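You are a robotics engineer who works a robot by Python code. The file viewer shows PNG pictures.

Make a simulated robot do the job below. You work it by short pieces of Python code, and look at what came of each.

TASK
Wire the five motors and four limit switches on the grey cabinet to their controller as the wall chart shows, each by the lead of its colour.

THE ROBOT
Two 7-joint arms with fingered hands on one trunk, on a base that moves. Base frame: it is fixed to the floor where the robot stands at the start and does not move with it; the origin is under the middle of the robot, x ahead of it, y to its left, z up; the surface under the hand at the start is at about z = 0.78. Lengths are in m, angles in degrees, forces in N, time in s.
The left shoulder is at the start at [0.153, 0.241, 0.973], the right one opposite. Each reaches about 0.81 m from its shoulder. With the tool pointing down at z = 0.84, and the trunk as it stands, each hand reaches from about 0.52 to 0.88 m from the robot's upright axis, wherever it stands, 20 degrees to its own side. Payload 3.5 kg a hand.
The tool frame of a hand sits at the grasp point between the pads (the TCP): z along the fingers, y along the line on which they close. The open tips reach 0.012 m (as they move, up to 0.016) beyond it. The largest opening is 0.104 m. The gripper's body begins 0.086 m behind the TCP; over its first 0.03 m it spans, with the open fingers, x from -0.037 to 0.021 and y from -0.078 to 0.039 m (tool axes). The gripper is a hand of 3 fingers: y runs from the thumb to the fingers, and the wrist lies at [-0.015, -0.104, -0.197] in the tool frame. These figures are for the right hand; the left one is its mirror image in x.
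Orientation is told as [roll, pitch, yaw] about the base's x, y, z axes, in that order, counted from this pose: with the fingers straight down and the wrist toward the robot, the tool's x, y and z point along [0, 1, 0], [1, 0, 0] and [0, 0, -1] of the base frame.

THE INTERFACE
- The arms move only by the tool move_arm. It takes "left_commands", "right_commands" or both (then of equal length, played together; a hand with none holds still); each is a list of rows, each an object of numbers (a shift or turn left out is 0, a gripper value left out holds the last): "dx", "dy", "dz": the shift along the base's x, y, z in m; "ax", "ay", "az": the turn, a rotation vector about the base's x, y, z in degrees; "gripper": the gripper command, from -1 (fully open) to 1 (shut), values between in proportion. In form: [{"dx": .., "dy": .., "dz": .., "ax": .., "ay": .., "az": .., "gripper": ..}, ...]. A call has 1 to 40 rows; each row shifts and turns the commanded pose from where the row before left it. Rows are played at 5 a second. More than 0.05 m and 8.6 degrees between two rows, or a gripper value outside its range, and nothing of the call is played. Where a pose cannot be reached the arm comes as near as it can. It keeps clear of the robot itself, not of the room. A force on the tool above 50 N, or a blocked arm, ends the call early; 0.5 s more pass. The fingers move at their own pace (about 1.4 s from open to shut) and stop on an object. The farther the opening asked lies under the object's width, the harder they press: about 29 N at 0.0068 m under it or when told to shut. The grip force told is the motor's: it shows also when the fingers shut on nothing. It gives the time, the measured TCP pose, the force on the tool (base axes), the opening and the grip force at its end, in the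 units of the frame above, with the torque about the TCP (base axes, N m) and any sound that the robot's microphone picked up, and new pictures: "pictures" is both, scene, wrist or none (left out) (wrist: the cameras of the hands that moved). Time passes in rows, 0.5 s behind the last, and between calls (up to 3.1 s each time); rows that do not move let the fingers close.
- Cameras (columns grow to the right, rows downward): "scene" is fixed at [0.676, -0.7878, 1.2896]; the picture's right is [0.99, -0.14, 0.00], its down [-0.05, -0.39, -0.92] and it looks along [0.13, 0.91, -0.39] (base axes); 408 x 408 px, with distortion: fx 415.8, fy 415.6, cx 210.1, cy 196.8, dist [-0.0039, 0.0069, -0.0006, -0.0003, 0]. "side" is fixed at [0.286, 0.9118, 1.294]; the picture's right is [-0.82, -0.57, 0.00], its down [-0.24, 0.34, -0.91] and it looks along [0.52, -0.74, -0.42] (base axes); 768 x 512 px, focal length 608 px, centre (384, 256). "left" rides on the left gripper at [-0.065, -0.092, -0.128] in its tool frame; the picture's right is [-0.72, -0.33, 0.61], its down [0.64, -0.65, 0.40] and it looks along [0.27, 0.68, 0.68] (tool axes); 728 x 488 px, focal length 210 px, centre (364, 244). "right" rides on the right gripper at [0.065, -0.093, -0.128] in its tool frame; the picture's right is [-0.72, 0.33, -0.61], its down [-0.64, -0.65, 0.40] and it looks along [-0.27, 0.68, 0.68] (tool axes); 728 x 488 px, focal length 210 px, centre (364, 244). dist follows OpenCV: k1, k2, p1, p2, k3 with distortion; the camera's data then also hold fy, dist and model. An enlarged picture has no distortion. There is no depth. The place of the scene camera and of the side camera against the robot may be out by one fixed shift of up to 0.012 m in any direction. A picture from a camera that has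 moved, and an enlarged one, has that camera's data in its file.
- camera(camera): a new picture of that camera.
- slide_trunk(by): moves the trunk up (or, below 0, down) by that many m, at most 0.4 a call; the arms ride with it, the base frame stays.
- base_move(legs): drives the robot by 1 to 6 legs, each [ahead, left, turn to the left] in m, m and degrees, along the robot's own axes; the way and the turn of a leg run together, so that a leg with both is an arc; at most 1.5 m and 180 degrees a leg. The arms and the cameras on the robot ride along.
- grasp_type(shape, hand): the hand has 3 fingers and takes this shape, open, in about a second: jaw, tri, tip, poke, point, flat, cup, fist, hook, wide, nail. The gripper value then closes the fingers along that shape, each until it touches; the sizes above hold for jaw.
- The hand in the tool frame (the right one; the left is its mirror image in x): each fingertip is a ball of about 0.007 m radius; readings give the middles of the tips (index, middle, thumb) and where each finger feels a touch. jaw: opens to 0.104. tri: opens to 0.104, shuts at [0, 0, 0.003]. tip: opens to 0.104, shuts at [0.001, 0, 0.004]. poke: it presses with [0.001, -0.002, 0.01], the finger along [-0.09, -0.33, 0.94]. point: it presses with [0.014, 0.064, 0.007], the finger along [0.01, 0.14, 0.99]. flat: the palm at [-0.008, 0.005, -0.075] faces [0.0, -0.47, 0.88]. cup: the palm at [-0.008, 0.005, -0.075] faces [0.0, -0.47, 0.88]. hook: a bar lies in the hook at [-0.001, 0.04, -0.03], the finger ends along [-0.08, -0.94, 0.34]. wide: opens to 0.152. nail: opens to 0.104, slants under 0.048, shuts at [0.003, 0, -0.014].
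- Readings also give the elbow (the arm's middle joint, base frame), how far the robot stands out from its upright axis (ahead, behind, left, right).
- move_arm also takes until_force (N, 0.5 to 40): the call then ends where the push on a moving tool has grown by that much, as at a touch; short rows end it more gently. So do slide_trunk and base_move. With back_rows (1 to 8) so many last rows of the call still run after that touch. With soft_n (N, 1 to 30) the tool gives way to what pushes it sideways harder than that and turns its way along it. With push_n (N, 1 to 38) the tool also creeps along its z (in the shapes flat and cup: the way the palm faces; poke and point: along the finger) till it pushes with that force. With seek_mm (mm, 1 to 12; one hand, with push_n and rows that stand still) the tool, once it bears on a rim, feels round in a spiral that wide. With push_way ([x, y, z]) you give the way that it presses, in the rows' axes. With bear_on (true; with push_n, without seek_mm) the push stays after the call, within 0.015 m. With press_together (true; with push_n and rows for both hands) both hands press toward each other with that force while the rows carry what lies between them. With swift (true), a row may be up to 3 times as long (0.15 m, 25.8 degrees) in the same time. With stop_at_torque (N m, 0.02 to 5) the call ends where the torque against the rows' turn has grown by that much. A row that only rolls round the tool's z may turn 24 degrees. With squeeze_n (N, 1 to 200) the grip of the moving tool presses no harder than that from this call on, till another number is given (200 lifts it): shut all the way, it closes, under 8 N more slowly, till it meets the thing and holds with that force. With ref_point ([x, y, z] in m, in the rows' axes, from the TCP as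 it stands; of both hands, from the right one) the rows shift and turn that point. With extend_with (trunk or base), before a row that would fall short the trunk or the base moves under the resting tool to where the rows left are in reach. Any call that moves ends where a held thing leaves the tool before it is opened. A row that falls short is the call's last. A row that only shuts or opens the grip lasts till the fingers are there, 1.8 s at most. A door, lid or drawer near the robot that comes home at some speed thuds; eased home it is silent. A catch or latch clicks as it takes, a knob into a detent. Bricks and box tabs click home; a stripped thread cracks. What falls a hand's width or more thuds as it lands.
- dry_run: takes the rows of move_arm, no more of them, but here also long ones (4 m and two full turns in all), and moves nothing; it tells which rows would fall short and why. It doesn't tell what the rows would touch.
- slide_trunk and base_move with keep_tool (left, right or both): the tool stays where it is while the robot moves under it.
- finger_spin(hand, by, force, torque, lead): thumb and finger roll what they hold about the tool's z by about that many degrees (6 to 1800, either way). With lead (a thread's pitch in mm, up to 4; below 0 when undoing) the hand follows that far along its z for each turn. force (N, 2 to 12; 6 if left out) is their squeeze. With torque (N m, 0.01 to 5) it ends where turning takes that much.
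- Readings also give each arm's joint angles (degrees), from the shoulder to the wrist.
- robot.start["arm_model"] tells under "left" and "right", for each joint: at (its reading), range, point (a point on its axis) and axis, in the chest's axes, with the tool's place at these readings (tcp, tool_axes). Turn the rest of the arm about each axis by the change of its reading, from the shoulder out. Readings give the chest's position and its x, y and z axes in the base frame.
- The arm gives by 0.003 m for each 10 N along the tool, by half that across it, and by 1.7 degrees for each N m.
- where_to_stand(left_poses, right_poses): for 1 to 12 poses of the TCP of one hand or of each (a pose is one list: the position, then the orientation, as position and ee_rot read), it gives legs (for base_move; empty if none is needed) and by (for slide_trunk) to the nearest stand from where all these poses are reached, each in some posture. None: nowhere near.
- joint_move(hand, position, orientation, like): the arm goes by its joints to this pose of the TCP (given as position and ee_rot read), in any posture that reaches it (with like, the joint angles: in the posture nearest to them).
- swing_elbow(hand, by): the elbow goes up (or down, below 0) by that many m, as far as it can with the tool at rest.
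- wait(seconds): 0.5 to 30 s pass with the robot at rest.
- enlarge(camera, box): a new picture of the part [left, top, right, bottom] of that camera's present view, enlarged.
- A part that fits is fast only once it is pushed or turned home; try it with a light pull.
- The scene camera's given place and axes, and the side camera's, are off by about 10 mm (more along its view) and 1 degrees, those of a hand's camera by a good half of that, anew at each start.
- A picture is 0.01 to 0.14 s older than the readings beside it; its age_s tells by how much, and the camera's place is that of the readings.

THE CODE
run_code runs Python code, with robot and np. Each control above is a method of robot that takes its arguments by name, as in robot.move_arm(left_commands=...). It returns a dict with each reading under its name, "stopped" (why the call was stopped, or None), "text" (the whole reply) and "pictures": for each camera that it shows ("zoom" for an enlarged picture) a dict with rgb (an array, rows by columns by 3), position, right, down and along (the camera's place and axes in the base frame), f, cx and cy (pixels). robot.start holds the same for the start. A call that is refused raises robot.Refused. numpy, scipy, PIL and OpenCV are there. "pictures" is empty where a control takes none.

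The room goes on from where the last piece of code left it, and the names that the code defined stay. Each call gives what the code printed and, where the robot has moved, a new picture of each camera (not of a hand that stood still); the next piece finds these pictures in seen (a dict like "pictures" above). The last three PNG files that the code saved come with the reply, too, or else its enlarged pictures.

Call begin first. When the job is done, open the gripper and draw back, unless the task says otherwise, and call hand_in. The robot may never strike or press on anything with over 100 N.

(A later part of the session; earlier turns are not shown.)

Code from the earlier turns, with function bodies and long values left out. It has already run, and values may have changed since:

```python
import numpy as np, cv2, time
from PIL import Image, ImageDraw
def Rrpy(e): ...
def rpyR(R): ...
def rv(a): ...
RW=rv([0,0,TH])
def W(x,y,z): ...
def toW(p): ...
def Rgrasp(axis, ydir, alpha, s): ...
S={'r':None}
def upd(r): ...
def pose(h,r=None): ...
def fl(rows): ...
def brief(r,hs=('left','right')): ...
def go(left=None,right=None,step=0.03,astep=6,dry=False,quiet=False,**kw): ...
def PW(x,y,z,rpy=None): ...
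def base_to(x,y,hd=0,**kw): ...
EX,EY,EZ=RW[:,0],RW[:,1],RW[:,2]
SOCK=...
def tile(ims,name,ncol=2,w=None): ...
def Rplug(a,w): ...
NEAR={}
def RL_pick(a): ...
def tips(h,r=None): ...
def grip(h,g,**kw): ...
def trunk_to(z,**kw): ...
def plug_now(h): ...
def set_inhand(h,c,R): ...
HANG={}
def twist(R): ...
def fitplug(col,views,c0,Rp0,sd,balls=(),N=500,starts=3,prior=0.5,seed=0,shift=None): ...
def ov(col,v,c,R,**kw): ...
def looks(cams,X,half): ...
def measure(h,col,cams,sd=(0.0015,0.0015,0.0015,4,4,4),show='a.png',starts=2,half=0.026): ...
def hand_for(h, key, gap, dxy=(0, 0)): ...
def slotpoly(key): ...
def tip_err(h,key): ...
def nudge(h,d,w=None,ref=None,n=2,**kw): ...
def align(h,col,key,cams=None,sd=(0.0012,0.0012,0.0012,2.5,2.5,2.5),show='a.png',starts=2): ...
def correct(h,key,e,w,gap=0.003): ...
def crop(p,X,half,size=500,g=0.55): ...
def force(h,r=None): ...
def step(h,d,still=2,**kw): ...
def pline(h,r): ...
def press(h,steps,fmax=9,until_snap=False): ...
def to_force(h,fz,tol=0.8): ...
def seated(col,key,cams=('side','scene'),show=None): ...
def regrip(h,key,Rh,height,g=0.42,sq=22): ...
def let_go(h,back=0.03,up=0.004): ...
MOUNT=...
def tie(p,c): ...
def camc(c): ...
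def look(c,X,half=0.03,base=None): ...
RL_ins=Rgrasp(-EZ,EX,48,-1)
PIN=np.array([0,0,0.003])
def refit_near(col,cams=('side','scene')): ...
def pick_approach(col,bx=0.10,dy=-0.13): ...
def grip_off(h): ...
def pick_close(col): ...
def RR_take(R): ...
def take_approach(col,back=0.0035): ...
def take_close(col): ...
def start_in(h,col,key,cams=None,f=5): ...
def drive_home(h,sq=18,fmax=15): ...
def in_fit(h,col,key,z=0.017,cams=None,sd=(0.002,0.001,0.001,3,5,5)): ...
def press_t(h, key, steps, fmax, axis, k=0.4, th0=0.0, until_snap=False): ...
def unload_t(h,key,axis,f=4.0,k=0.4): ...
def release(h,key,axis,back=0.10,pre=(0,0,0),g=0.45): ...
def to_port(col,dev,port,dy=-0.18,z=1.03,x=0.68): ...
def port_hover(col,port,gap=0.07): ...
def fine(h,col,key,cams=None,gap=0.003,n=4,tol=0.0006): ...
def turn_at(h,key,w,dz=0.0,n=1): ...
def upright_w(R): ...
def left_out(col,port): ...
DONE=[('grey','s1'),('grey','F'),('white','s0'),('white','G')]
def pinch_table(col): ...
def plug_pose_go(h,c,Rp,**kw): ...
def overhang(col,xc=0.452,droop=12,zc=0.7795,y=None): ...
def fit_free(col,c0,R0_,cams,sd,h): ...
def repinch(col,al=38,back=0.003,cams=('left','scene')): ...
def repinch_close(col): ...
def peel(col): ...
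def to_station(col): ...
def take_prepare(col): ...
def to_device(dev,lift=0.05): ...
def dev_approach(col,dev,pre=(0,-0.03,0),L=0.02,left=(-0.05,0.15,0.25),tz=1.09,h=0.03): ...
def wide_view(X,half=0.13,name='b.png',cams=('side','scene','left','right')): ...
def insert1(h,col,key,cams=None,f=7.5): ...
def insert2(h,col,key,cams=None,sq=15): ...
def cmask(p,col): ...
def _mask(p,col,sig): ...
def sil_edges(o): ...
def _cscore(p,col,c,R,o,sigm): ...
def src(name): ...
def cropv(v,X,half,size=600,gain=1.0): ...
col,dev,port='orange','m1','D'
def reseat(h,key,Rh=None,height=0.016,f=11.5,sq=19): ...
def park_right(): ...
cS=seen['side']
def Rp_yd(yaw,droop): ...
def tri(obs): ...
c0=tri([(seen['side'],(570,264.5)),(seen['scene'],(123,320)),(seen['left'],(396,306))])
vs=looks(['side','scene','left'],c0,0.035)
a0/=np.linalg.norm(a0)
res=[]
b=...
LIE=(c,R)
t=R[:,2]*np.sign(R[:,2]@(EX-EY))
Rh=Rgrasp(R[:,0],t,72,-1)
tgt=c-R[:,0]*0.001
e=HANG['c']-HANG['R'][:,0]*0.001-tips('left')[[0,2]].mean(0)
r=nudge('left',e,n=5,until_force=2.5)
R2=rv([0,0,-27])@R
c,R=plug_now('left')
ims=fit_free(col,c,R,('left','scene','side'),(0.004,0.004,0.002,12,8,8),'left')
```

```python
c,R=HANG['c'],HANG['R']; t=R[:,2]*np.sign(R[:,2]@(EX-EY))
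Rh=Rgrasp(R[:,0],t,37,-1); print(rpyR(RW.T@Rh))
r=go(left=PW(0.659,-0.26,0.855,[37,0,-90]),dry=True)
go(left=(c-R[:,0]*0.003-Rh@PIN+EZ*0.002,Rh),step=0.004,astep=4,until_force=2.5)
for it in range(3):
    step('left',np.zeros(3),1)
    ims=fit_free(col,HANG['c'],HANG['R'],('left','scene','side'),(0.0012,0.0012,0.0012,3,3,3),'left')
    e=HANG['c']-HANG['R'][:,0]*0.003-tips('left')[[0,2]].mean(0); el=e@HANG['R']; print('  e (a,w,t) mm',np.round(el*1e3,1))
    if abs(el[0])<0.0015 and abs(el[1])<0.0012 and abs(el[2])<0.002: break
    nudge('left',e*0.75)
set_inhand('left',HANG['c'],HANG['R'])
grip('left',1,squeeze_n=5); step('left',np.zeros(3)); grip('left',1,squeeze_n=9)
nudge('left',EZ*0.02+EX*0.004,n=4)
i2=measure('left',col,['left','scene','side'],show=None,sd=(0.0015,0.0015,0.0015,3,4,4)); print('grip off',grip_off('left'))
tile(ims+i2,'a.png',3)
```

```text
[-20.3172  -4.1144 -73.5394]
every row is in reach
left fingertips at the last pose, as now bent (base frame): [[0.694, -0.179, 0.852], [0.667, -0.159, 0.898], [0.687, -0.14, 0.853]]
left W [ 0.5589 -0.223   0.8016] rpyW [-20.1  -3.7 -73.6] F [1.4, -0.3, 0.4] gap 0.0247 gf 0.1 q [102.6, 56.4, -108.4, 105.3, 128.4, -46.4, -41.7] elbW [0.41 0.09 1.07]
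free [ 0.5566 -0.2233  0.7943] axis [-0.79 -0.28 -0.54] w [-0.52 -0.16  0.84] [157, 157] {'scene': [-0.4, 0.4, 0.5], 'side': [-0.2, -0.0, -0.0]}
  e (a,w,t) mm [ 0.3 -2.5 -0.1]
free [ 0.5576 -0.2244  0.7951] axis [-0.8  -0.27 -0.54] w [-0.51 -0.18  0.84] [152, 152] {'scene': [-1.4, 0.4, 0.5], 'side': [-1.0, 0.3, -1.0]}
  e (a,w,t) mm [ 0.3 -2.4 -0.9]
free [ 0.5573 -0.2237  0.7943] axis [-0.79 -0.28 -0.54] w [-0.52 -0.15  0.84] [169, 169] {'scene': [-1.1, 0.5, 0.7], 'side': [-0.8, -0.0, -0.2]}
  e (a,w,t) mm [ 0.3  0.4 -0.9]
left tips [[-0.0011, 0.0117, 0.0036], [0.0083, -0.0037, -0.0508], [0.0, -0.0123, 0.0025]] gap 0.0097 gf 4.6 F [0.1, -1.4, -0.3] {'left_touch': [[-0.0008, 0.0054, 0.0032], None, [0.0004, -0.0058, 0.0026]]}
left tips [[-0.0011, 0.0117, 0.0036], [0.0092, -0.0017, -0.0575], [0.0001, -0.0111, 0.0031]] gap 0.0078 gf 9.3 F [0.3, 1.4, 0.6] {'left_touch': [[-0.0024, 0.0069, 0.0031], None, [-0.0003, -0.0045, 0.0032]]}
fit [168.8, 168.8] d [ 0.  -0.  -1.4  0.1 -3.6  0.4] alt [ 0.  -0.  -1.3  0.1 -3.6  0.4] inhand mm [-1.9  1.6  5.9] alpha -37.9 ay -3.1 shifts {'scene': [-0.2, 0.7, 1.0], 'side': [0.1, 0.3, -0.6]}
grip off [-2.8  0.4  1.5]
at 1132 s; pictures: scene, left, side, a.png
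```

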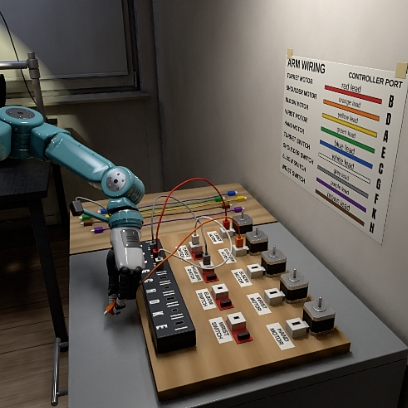

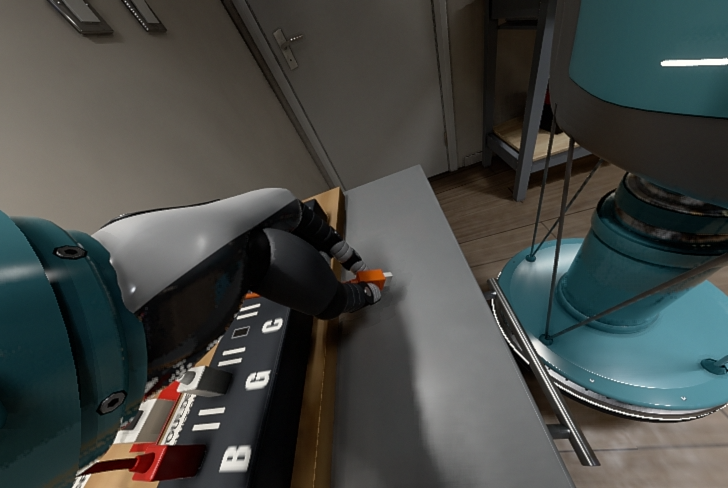

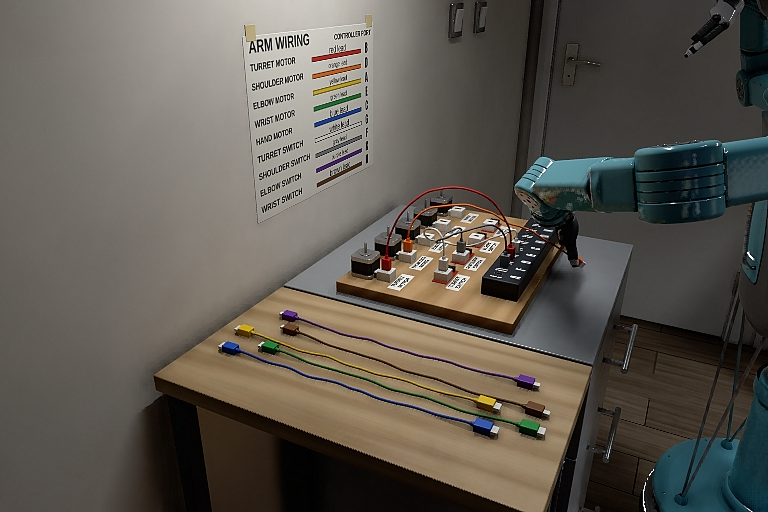

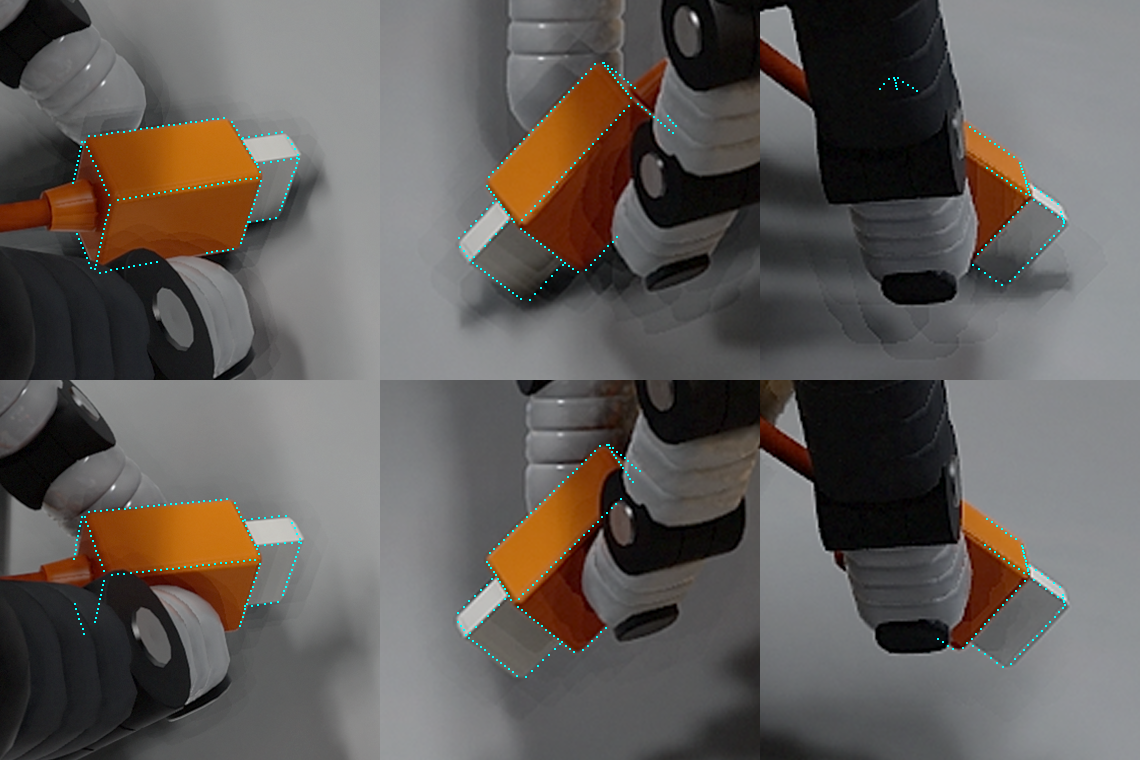

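```python
code='''
def press_t(h,key,steps,fmax,axis,k=0.4,th0=0.0,until_snap=False):
    # press down; counter-tilt about the slot by k deg per N; give up when the grip or force changes oddly
    g0=S['r'][h+'_finger_gap']; S['odd']=False
    for d in steps:
        f0=force(h)[2]
        want=th0+k*max(f0+1.0,0) if f0>0.8 else th0
        dth=float(np.clip(want-S['th'],-1.2,1.2)); S['th']+=dth; w=axis*dth
        ref=SOCK[key]-pose(h)[0]
        r=upd(robot.move_arm(**{h+'_commands':fl([dict(dz=-d,ax=w[0],ay=w[1],az=w[2])])+[{},{}]},ref_point=[float(x) for x in ref]))
        if r.get('heard'): S.setdefault('heard',[]).append(r['heard'])
        pline(h,r)
        if force(h)[2]>fmax or (until_snap and r.get('heard')): break
        if r['stopped'] or (not S.get('heard') and (force(h)[2]<f0-3.5 or r[h+'_finger_gap']<g0-0.002)):
            print('ODD - stop pressing'); S['odd']=True; break
    return r
def insert2(h,col,key,cams=None,stages=((12,10.3),(14.5,13.2),(20,16.5))):
    axis,k,th0=S['ins']; ims=[]; e=None
    for i,(sq,f) in enumerate(stages):
        if S['heard']: break
        if e is not None:
            if e[2]>(-2.2 if sq<16 else -3.3): print('too shallow for more squeeze'); break
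        grip(h,1,squeeze_n=sq)
        if S['r'].get('heard'): S['heard'].append(S['r']['heard']); break
        press_t(h,key,[0.0012]*7,f,axis,k=k,th0=th0,until_snap=True)
        if S['heard']: break
        e,c,R=in_fit(h,col,key,z=0.0155,cams=cams,sd=(0.002,0.001,0.001,3,4,4)); ims+=S['ims']
        if S['odd']: break
        w=upright_w(R); w=w-EZ*(w@EZ)
        if 2.2<np.linalg.norm(w)<12: print('upright',np.round(toW(w),1)); turn_at(h,key,w*0.8,0,2)
    print('heard',S['heard'])
    if S['heard']:
        grip(h,1,squeeze_n=16); press_t(h,key,[0.0015]*4,11,axis,k=k,th0=th0)
        e,c,R=in_fit(h,col,key,z=0.0115,cams=cams,sd=(0.002,0.001,0.001,3,3,3)); ims+=S['ims']
    S['ims']=ims; print('tips',np.round(toW(tips(h)[[0,2]]-SOCK[key])*1e3,1).tolist()); return e
'''
open('lib35.py','w').write(code); exec(code)
RL_ins0=RL_ins.copy(); RL_ins=RW@Rrpy([37,0,-90])
p,Rh=pose('left')
go(left=(W(0.575,-0.232,0.885),RW@Rrpy([-5,-3,-78])),step=0.008,astep=4,until_force=3,quiet=True)
go(left=(W(0.63,-0.255,0.915),RW@Rrpy([22,-3,-86])),step=0.008,astep=4,until_force=3,quiet=True)
go(left=hand_for('left',port,0.03),step=0.008,astep=4,until_force=3)
r=upd(robot.swing_elbow(hand='left',by=0.15)); brief(r,['left'])
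ims=measure('left',col,['left','scene','side'],sd=(0.0012,0.001,0.0012,3,4,4),show='a.png'); print('grip off',grip_off('left'))
```

```text
left W [ 0.6569 -0.2578  0.8915] rpyW [ 38.2  -3.  -93.2] F [0.5, -0.3, -1.1] gap 0.0082 gf 8.7 q [117.1, 56.3, -112.2, 122.8, 70.7, -24.9, -26.6] elbW [0.41 0.09 1.12]
left W [ 0.6559 -0.2578  0.8924] rpyW [ 38.2  -3.  -93.2] F [0.1, 0.4, 0.1] gap 0.0082 gf 8.9 q [144.2, 42.2, -146.3, 123.1, 17.4, -5.7, 39.5] elbW [0.42 0.05 1.21]
fit [114.5, 114.5] d [0.2 0.7 0.3 1.2 0.7 0.8] alt [0.2 0.7 0.3 1.2 0.7 0.8] inhand mm [-2.6  1.3  5.6] alpha -38.7 ay -2.4 shifts {'scene': [-1.1, 0.5, 0.5], 'side': [-0.4, 0.3, -1.0]}
grip off [-2.8  0.4  0.8]
at 1142 s; pictures: scene, left, side, a.png
```

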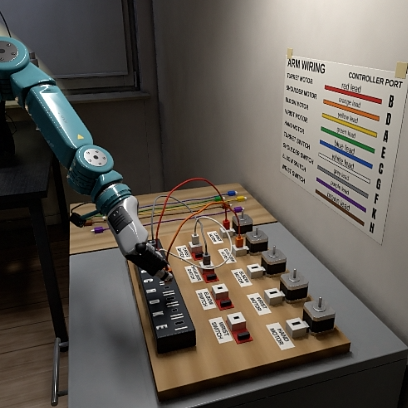

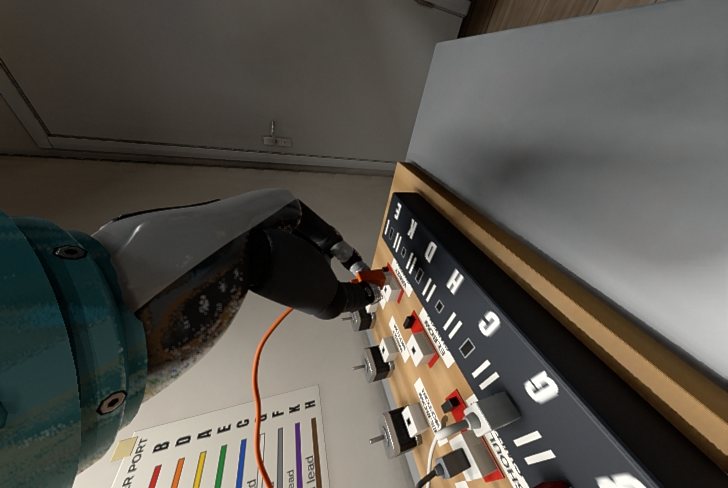

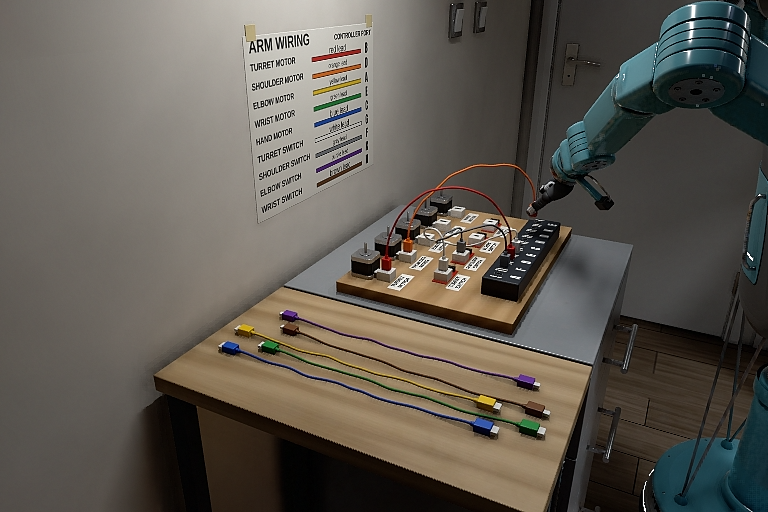

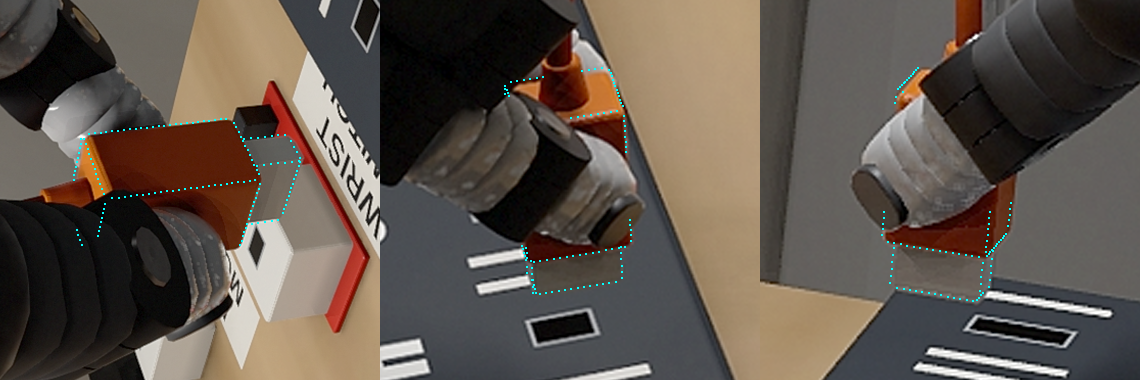

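```python
r=upd(robot.swing_elbow(hand='left',by=-0.07)); brief(r,['left'])
go(left=hand_for('left',port,0.007),step=0.008)
ims=fine('left',col,port)
v=-EX*0.45+EY*0.12; S['lk']=float(np.linalg.norm(v)); S['lax']=v/S['lk']
e=insert1('left',col,port); tile(ims+S['ims'],'a.png',3)
```

```text
left W [ 0.655  -0.2572  0.8918] rpyW [ 38.2  -3.  -93.2] F [-0.1, 0.1, 0.8] gap 0.009 gf 8.8 q [126.3, 53.7, -123.1, 123.0, 68.4, -19.4, -20.7] elbW [0.42 0.09 1.14]
left W [ 0.6579 -0.2596  0.8695] rpyW [ 38.5  -2.4 -91.9] F [0.4, 0.0, 0.9] gap 0.009 gf 9.2 q [119.2, 53.5, -119.2, 122.5, 57.6, -21.3, -13.6] elbW [0.42 0.09 1.12]
align [113.1, 113.0] d [-0.4  0.7  0.7 -4.4  1.8  0. ] alt [-0.4  0.7  0.7 -4.4  1.8  0. ] {'left': (0.77, [0.0, 0.9, -1.1])} 
   tip err mm [-0.65 -0.54  7.18] rot fix [ 1.7 -0.2 -4.5] inhand [-3.5 -0.3  5.6] tips [-0.0011, 0.0117, 0.0036] [-0.0013, -0.0105, 0.0027]
align [109.1, 108.9] d [-1.4  0.  -0.4  0.9  0.4 -0.7] alt [-1.4  0.  -0.4  0.8  0.3 -0.9] {'left': (0.81, [0.8, 1.7, -1.1])} 
   tip err mm [1.6  1.42 3.9 ] rot fix [ 0.9  1.  -0.4] inhand [-2.8 -1.6  5.7] tips [-0.0011, 0.0117, 0.0036] [-0.0005, -0.0111, 0.003]
align [104.1, 103.2] d [-1.3  1.2 -1.4  2.4 -0.   0.6] alt [-1.3  1.2 -1.4  2.6 -0.1  0.6] {'left': (0.77, [0.4, 1.2, -1.0])} 
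   tip err mm [-0.11 -0.33  2.36] rot fix [0.9 0.4 2. ] inhand [-3.2 -1.3  5. ] tips [-0.0011, 0.0117, 0.0036] [-0.0005, -0.0111, 0.003]
  z 0.8619 F [ 0.1 -0.2  0.3] gf 9.2 gap 0.0083  
  z 0.8603 F [ 0.2 -0.1  2.3] gf 8.9 gap 0.0083  
  z 0.8604 F [0.5 0.2 4.5] gf 8.7 gap 0.0084  
  z 0.86 F [0.5 0.3 5.5] gf 9.0 gap 0.0085  
  z 0.8581 F [0.6 0.3 7.2] gf 8.9 gap 0.0085  
  z 0.8566 F [0.1 0.6 8.5] gf 8.9 gap 0.008  
tip now mm [ 0.3 -0.1 -3.6] centre [ 0.2  0.  15.3] axis [ 0.006 -0.007 -1.   ] twist -2.1 [90, 90]
at 1152 s; pictures: scene, left, side, a.png
```

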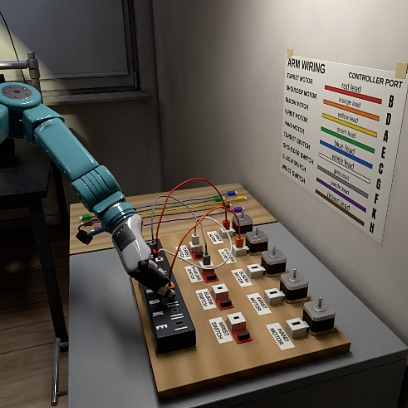

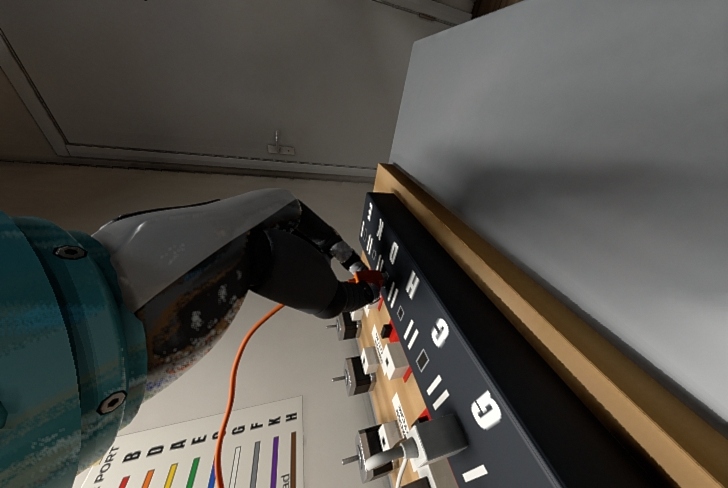

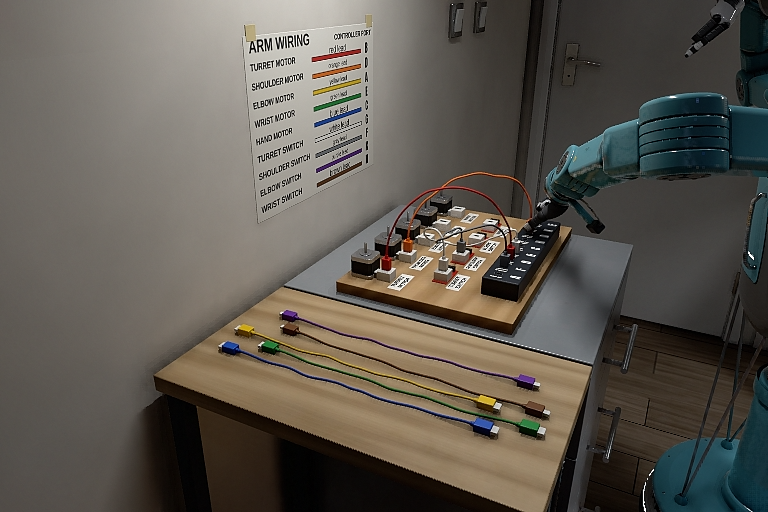

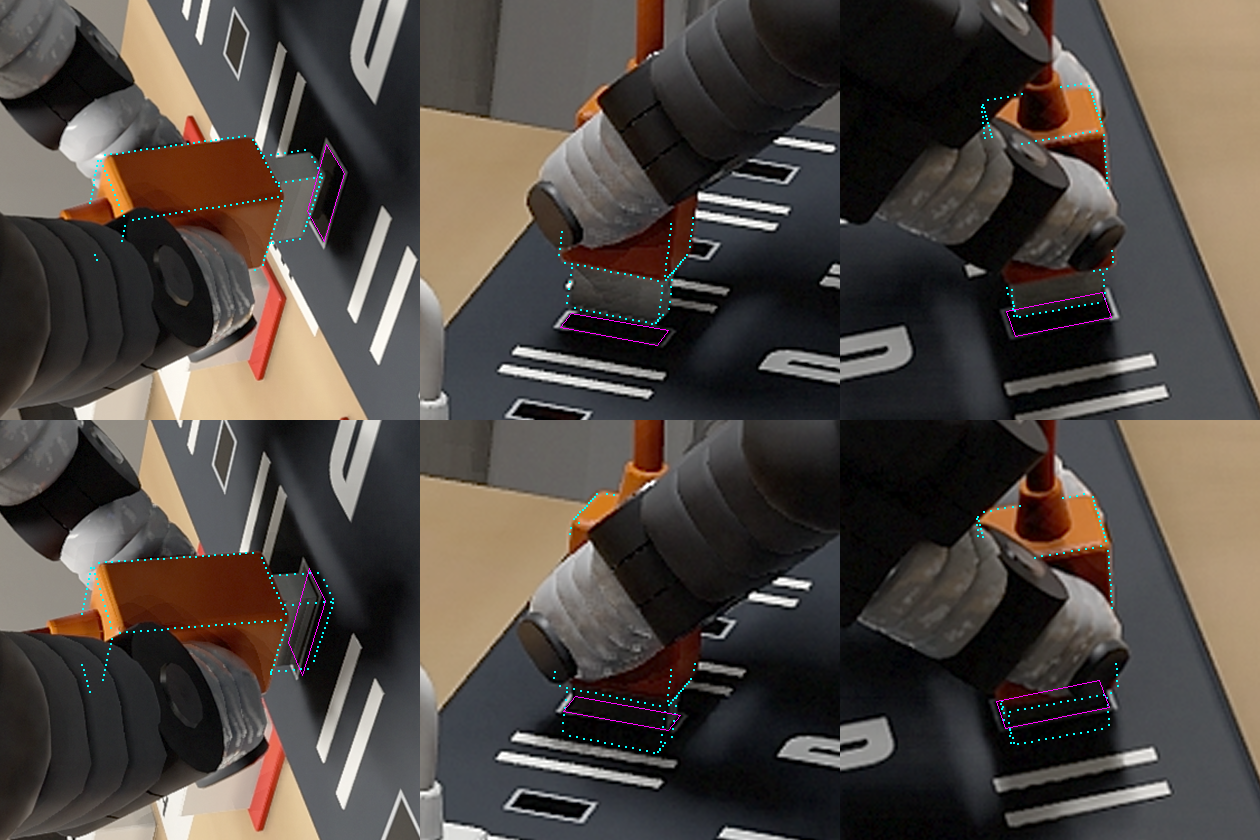

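```python
e=insert2('left',col,port); tile(S['ims'][-6:],'a.png',3)
```

```text
left tips [[-0.0011, 0.0117, 0.0036], [0.0092, -0.0017, -0.0575], [-0.0005, -0.0092, 0.0031]] gap 0.0068 gf 11.9 F [0.1, 0.2, 9.7] {'left_touch': [[-0.0014, 0.0072, 0.0044], None, [0.0001, -0.0048, 0.0034]]}
  z 0.8557 F [0.3 0.1 9. ] gf 12.1 gap 0.007  
  z 0.8555 F [0.2 0.7 9.4] gf 11.9 gap 0.007  
  z 0.8532 F [ 0.3 -0.   8.8] gf 12.1 gap 0.007 snap 
heard ['snap']
left tips [[-0.0041, 0.0112, 0.0041], [0.0092, -0.0017, -0.0575], [-0.0019, -0.0093, 0.0033]] gap 0.0087 gf 15.6 F [1.2, -1.2, 9.1] {'left_touch': [[-0.0045, 0.0068, 0.0045], None, [-0.0021, -0.0052, 0.0033]]}
  z 0.8536 F [0.4 1.1 8.4] gf 15.6 gap 0.0081  
  z 0.8502 F [ 1.  -0.7  9.9] gf 16.2 gap 0.0082  
  z 0.8499 F [ 0.9  1.5 10.3] gf 16.4 gap 0.0093  
  z 0.8514 F [ 0.5  1.2 13.1] gf 15.7 gap 0.0092  
tip now mm [-0.4 -0.9 -7.6] centre [-0.4 -0.8 11.3] axis [-0.001 -0.003 -1.   ] twist -3.5 [98, 98]
tips [[-2.1, -10.1, 10.2], [-0.0, 9.5, 10.6]]
at 1159 s; pictures: scene, left, side, a.png
```

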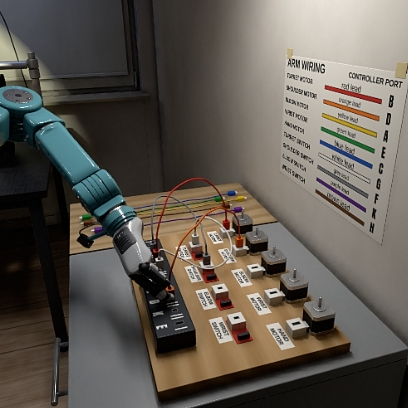

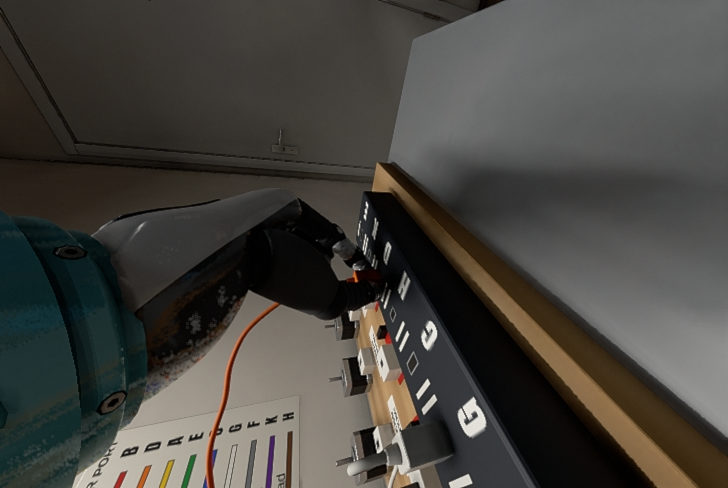

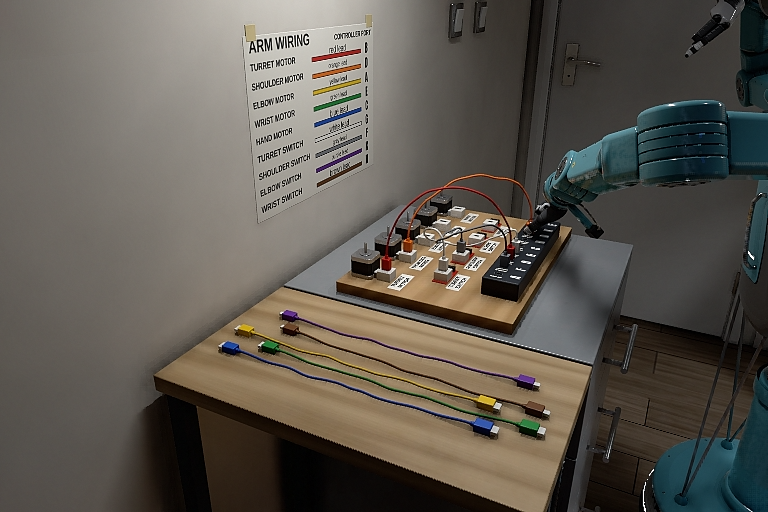

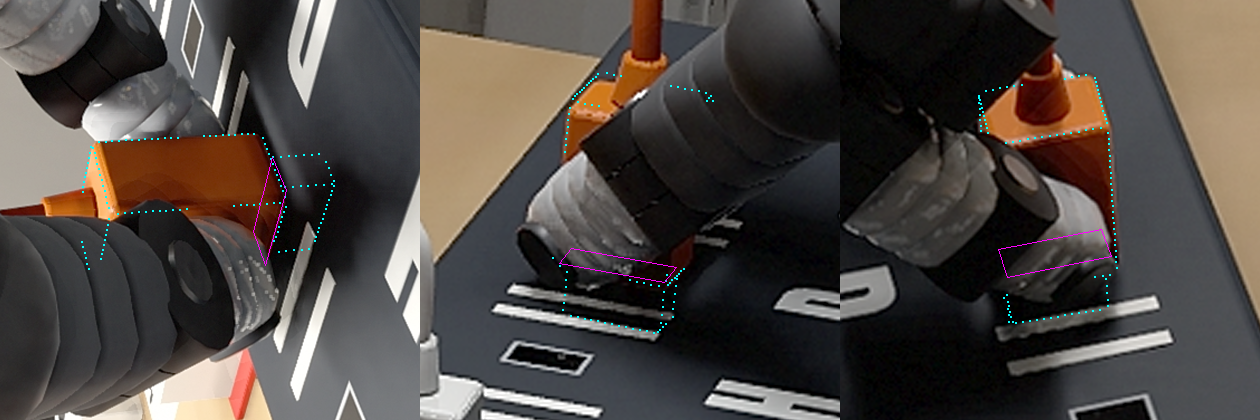

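```python
unload_t('left',port,S['lax'],f=2.5)
grip('left',0.6); nudge('left',EZ*0.005); p,R=pose('left')
nudge('left',-R[:,2]*0.04,n=5); r=nudge('left',-EX*0.04+EZ*0.06,n=8,until_force=2.5)
go(left=PW(0.56,-0.18,1.10,[0,0,-60]),step=0.02)
DONE.append(('orange','D')); RL_thick=RL_ins.copy(); RL_ins=RL_ins0.copy()
ims=[]
for c_,k_ in DONE[-4:]: ims+=seated(c_,k_)
tile(ims,'a.png',4,w=360)
wide_view(W(0.75,-0.15,0.9),0.16,cams=('side','scene'))
```

```text
z 0.8518 F [1.5 0.5 7.3] gf 16.1 gap 0.0084  
  z 0.8516 F [ 1.4 -1.   3. ] gf 16.0 gap 0.0079  
left tips [[0.0002, 0.0187, 0.0039], [0.0097, -0.0041, -0.0488], [-0.0006, -0.0188, 0.0031]] gap 0.0211 gf 0.1 F [0.3, -0.3, 1.1] {}
left W [ 0.5602 -0.1801  1.1003] rpyW [ -0.1   0.1 -59.8] F [0.3, -0.8, 0.2] gap 0.0204 gf 0.0 q [151.9, 61.5, -104.2, 112.0, 126.4, -70.8, -7.1] elbW [0.34 0.11 1.2 ]
seat red m0 centre-socket mm [ 0.04  0.05 11.29] proud 0.39 rot [ 0.2 -0.8  0.1] score 138
seat red B centre-socket mm [ 0.66  0.12 11.31] proud 0.41 rot [ 2.9 -0.3 -1.8] score 81
seat orange m1 centre-socket mm [ 0.11 -0.28 11.31] proud 0.41 rot [-1.5 -2.   0.6] score 135
seat orange D centre-socket mm [-0.14 -0.57 11.33] proud 0.43 rot [0.4 0.2 0.2] score 121
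at 1169 s; pictures: scene, left, side, a.png, b.png
```

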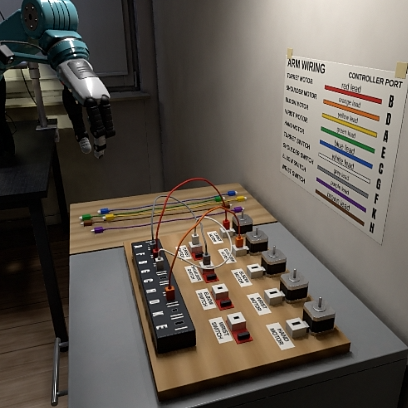

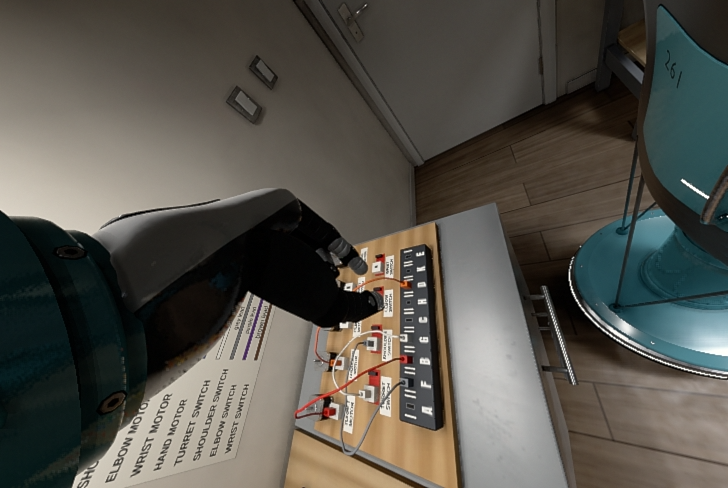

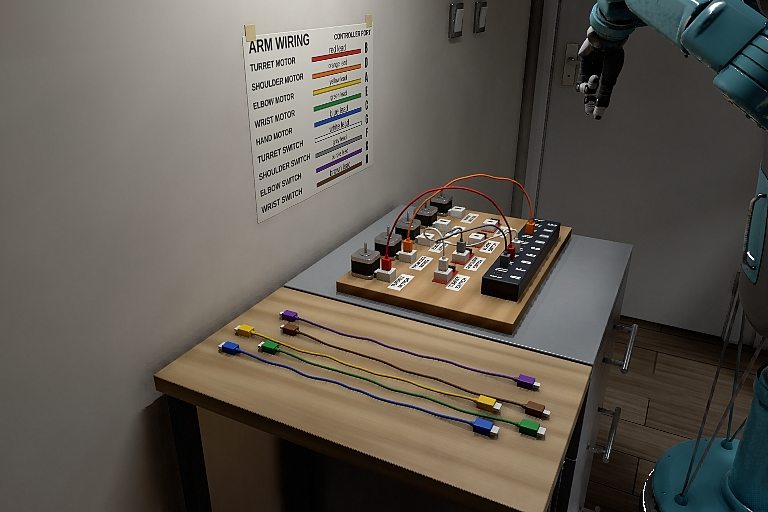

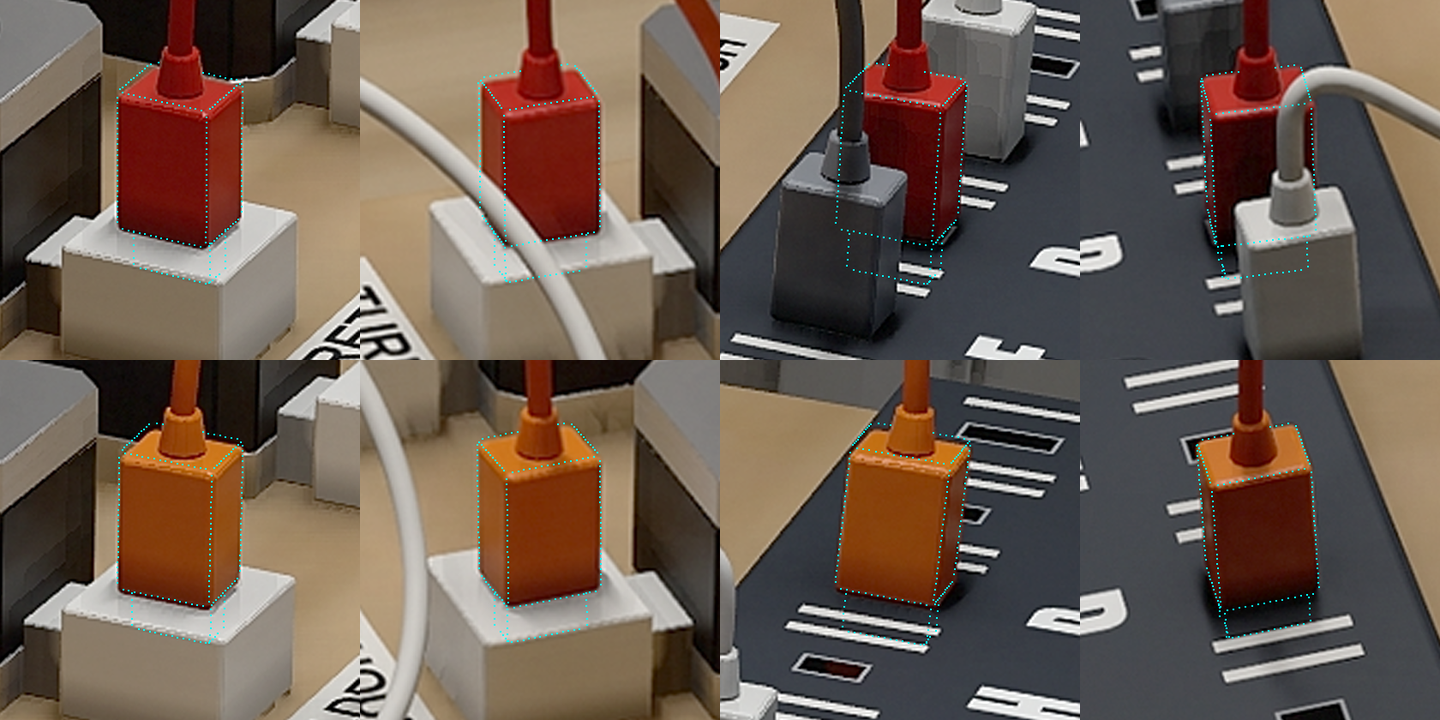

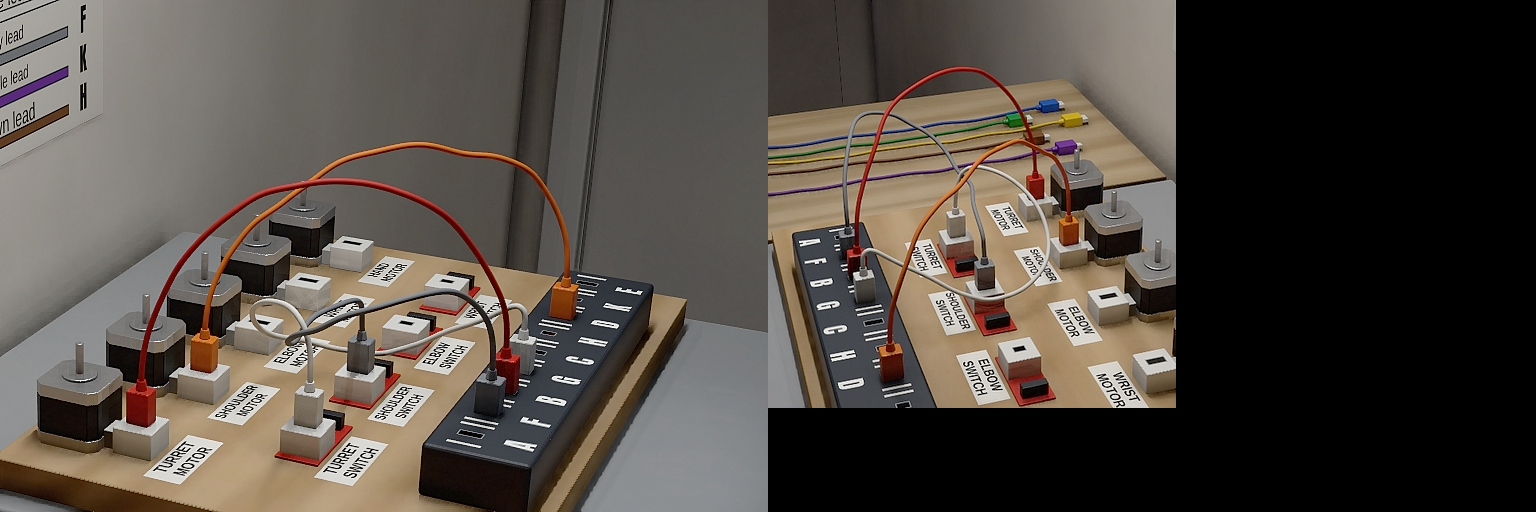

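```python
code='''
def topview(v,x0,x1,y0,y1,z=0.782,ppm=4000):
    ys=np.arange(y1,y0,-1/ppm); xs=np.arange(x1,x0,-1/ppm); Y,X=np.meshgrid(ys,xs)
    P=X[...,None]*EX+Y[...,None]*EY+z*EZ-np.array(v['position']); d=P@np.array(v['along'])
    U=(v['cx']+v['f']*(P@np.array(v['right']))/d).astype('float32'); V=(v['cy']+v['f']*(P@np.array(v['down']))/d).astype('float32')
    im=Image.fromarray(cv2.remap(np.asarray(v['rgb']),U,V,cv2.INTER_CUBIC)); dr=ImageDraw.Draw(im)
    for x in np.arange(np.ceil(x0*50)/50,x1,0.02): dr.line([0,(x1-x)*ppm,12,(x1-x)*ppm],fill='white'); dr.text((14,(x1-x)*ppm-5),'%.2f'%x,fill='white')
    for y in np.arange(np.ceil(y0*50)/50,y1,0.02): dr.line([(y1-y)*ppm,0,(y1-y)*ppm,im.height],fill=(255,255,255),width=1); dr.text(((y1-y)*ppm+2,2),'%.2f'%y,fill='white')
    return im
'''
from PIL import ImageDraw
open('lib36.py','w').write(code); exec(code)
col,dev,port='yellow','m2','A'
ims=refit_near(col)
v=look('side',W(0.57,0.22,0.785),0.07); v2=look('side',W(0.88,0.22,0.785),0.08)
tile([topview(v,0.49,0.66,0.13,0.30),topview(v2,0.80,0.97,0.13,0.30)],'a.png',2); tile(ims,'b.png',2)
```

```text
yellow [0.584  0.2246 0.786 ] moved [0.  0.3 0.2] score 145
at 1169 s; pictures: a.png, b.png
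```

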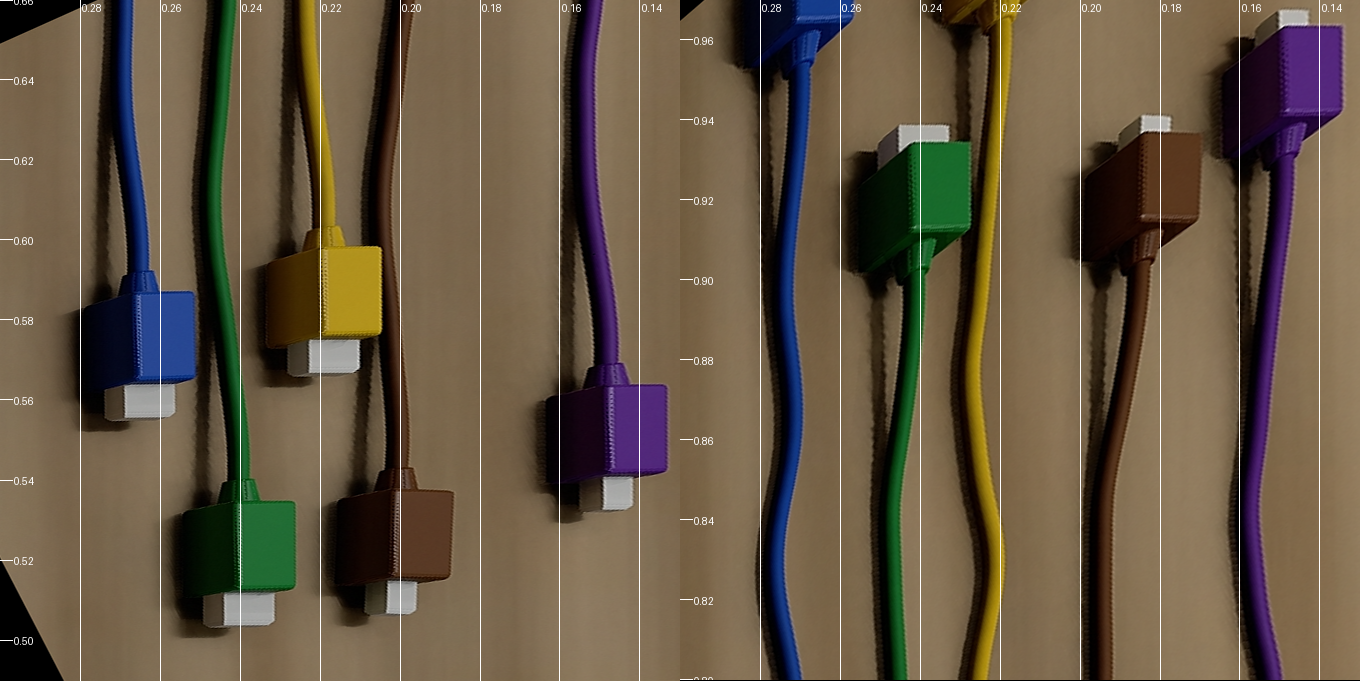

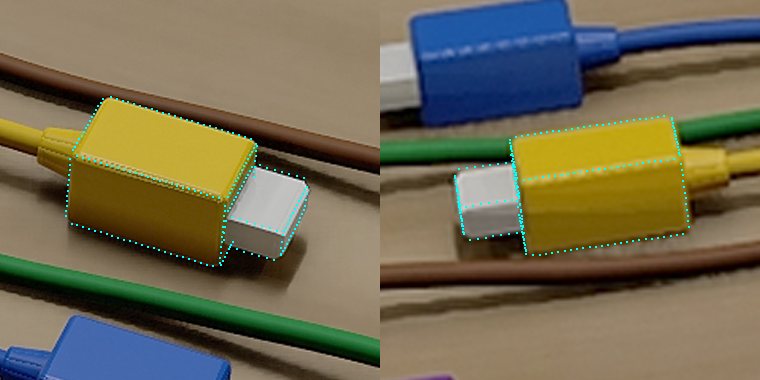

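```python
code='''
def pick_plough(col,bx=0.10,dy=-0.13,ahead=0.031,side=0.002):
    c,R=NEAR[col]; a=R[:,0]*[1,1,0]; RLp=RL_pick(a); cw=toW(c)
    base_to(bx+(cw[0]-0.523)*0.4,cw[1]+dy); trunk_to(1.10)
    go(left=(W(cw[0]+0.01,cw[1],0.98),RLp),step=0.025)
    grip('left',0.9,squeeze_n=4); step('left',np.zeros(3),2)
    t0=c+a*ahead+EY*side; t0[2]=0.7885
    go(left=(t0-RLp@PIN+EZ*0.022,RLp),step=0.02,quiet=True)
    e=t0-tips('left')[[0,2]].mean(0); e[2]=0; print('err',np.round(toW(e)*1e3,1))
    go(left=(pose('left')[0]+e-EZ*0.024,RLp),step=0.004,until_force=2.5)
    print('z',tips('left')[[0,2],2])
    upd(robot.move_arm(left_commands=[{'gripper':g} for g in (0.8,0.7,0.62,0.54,0.48)]+[{}]*3)); print('z',tips('left')[[0,2],2],force('left'))
    grip('left',0.56)
    tgt=c-a*0.002; e=tgt-tips('left')[[0,2]].mean(0); e[2]=0
    w=R[:,1]*(e@R[:,1]); nudge('left',w,n=1); nudge('left',e-w,n=8)
    t=tips('left'); print('tips-plug',np.round((t[[0,2]]-c)@R*1e3,1),'z',t[[0,2],2],S['r'].get('left_touch'),force('left'))
'''
open('lib37.py','w').write(code); exec(code)
pick_plough(col)
ims=refit_near(col,cams=('left','scene')); tile(ims,'b.png',2)
wide_view(NEAR[col][0],0.05,name='a.png',cams=('left','scene'))
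```

```text
base [ 0.126   0.0931 -0.3   ] None
chest [0.1908, 0.1228, 1.0978] None
left W [0.5955 0.2237 0.9815] rpyW [-45.   -0.2 -89.6] F [0.7, 0.1, 0.0] gap 0.0204 gf 0.0 q [89.7, 28.2, -59.9, 66.8, 127.4, -107.1, -22.9] elbW [0.5  0.45 1.04]
left tips [[-0.0005, 0.0102, 0.0041], [0.009, -0.0039, -0.047], [-0.0009, -0.0113, 0.0025]] gap 0.0053 gf 0.0 F [-0.2, -0.6, 0.0] {}
err [1.2 0.6 0. ]
left W [0.5574 0.225  0.7911] rpyW [-45.1   0.  -89.6] F [-0.9, 0.6, 1.5] gap 0.0047 gf 0.0 q [69.2, 30.6, -64.0, 69.3, 115.7, -95.4, -39.5] elbW [0.46 0.47 0.95]
STOPPED stopped in row 7 (left hand): the force on the tool changed by as much as was asked; the commanded pose now lies on the row's line, as far along as the tool got
z [0.7887 0.79  ]
z [0.7882 0.7891] [-0.0907 -0.4718  2.93  ]
left tips [[-0.0011, 0.0153, 0.0032], [0.0081, -0.0032, -0.0519], [-0.0012, -0.0155, 0.0016]] gap 0.0248 gf 0.0 F [0.2, -0.3, 0.4] {}
tips-plug [[ -1.6  18.6   4.1]
 [ -3.2 -18.8   5.7]] z [0.7902 0.7917] None [ 0.4547  0.3365 -0.6   ]
yellow [0.5844 0.2241 0.7864] moved [ 0.3 -0.4  0.4] score 107
at 1189 s; pictures: scene, right, left, side, b.png, a.png
```

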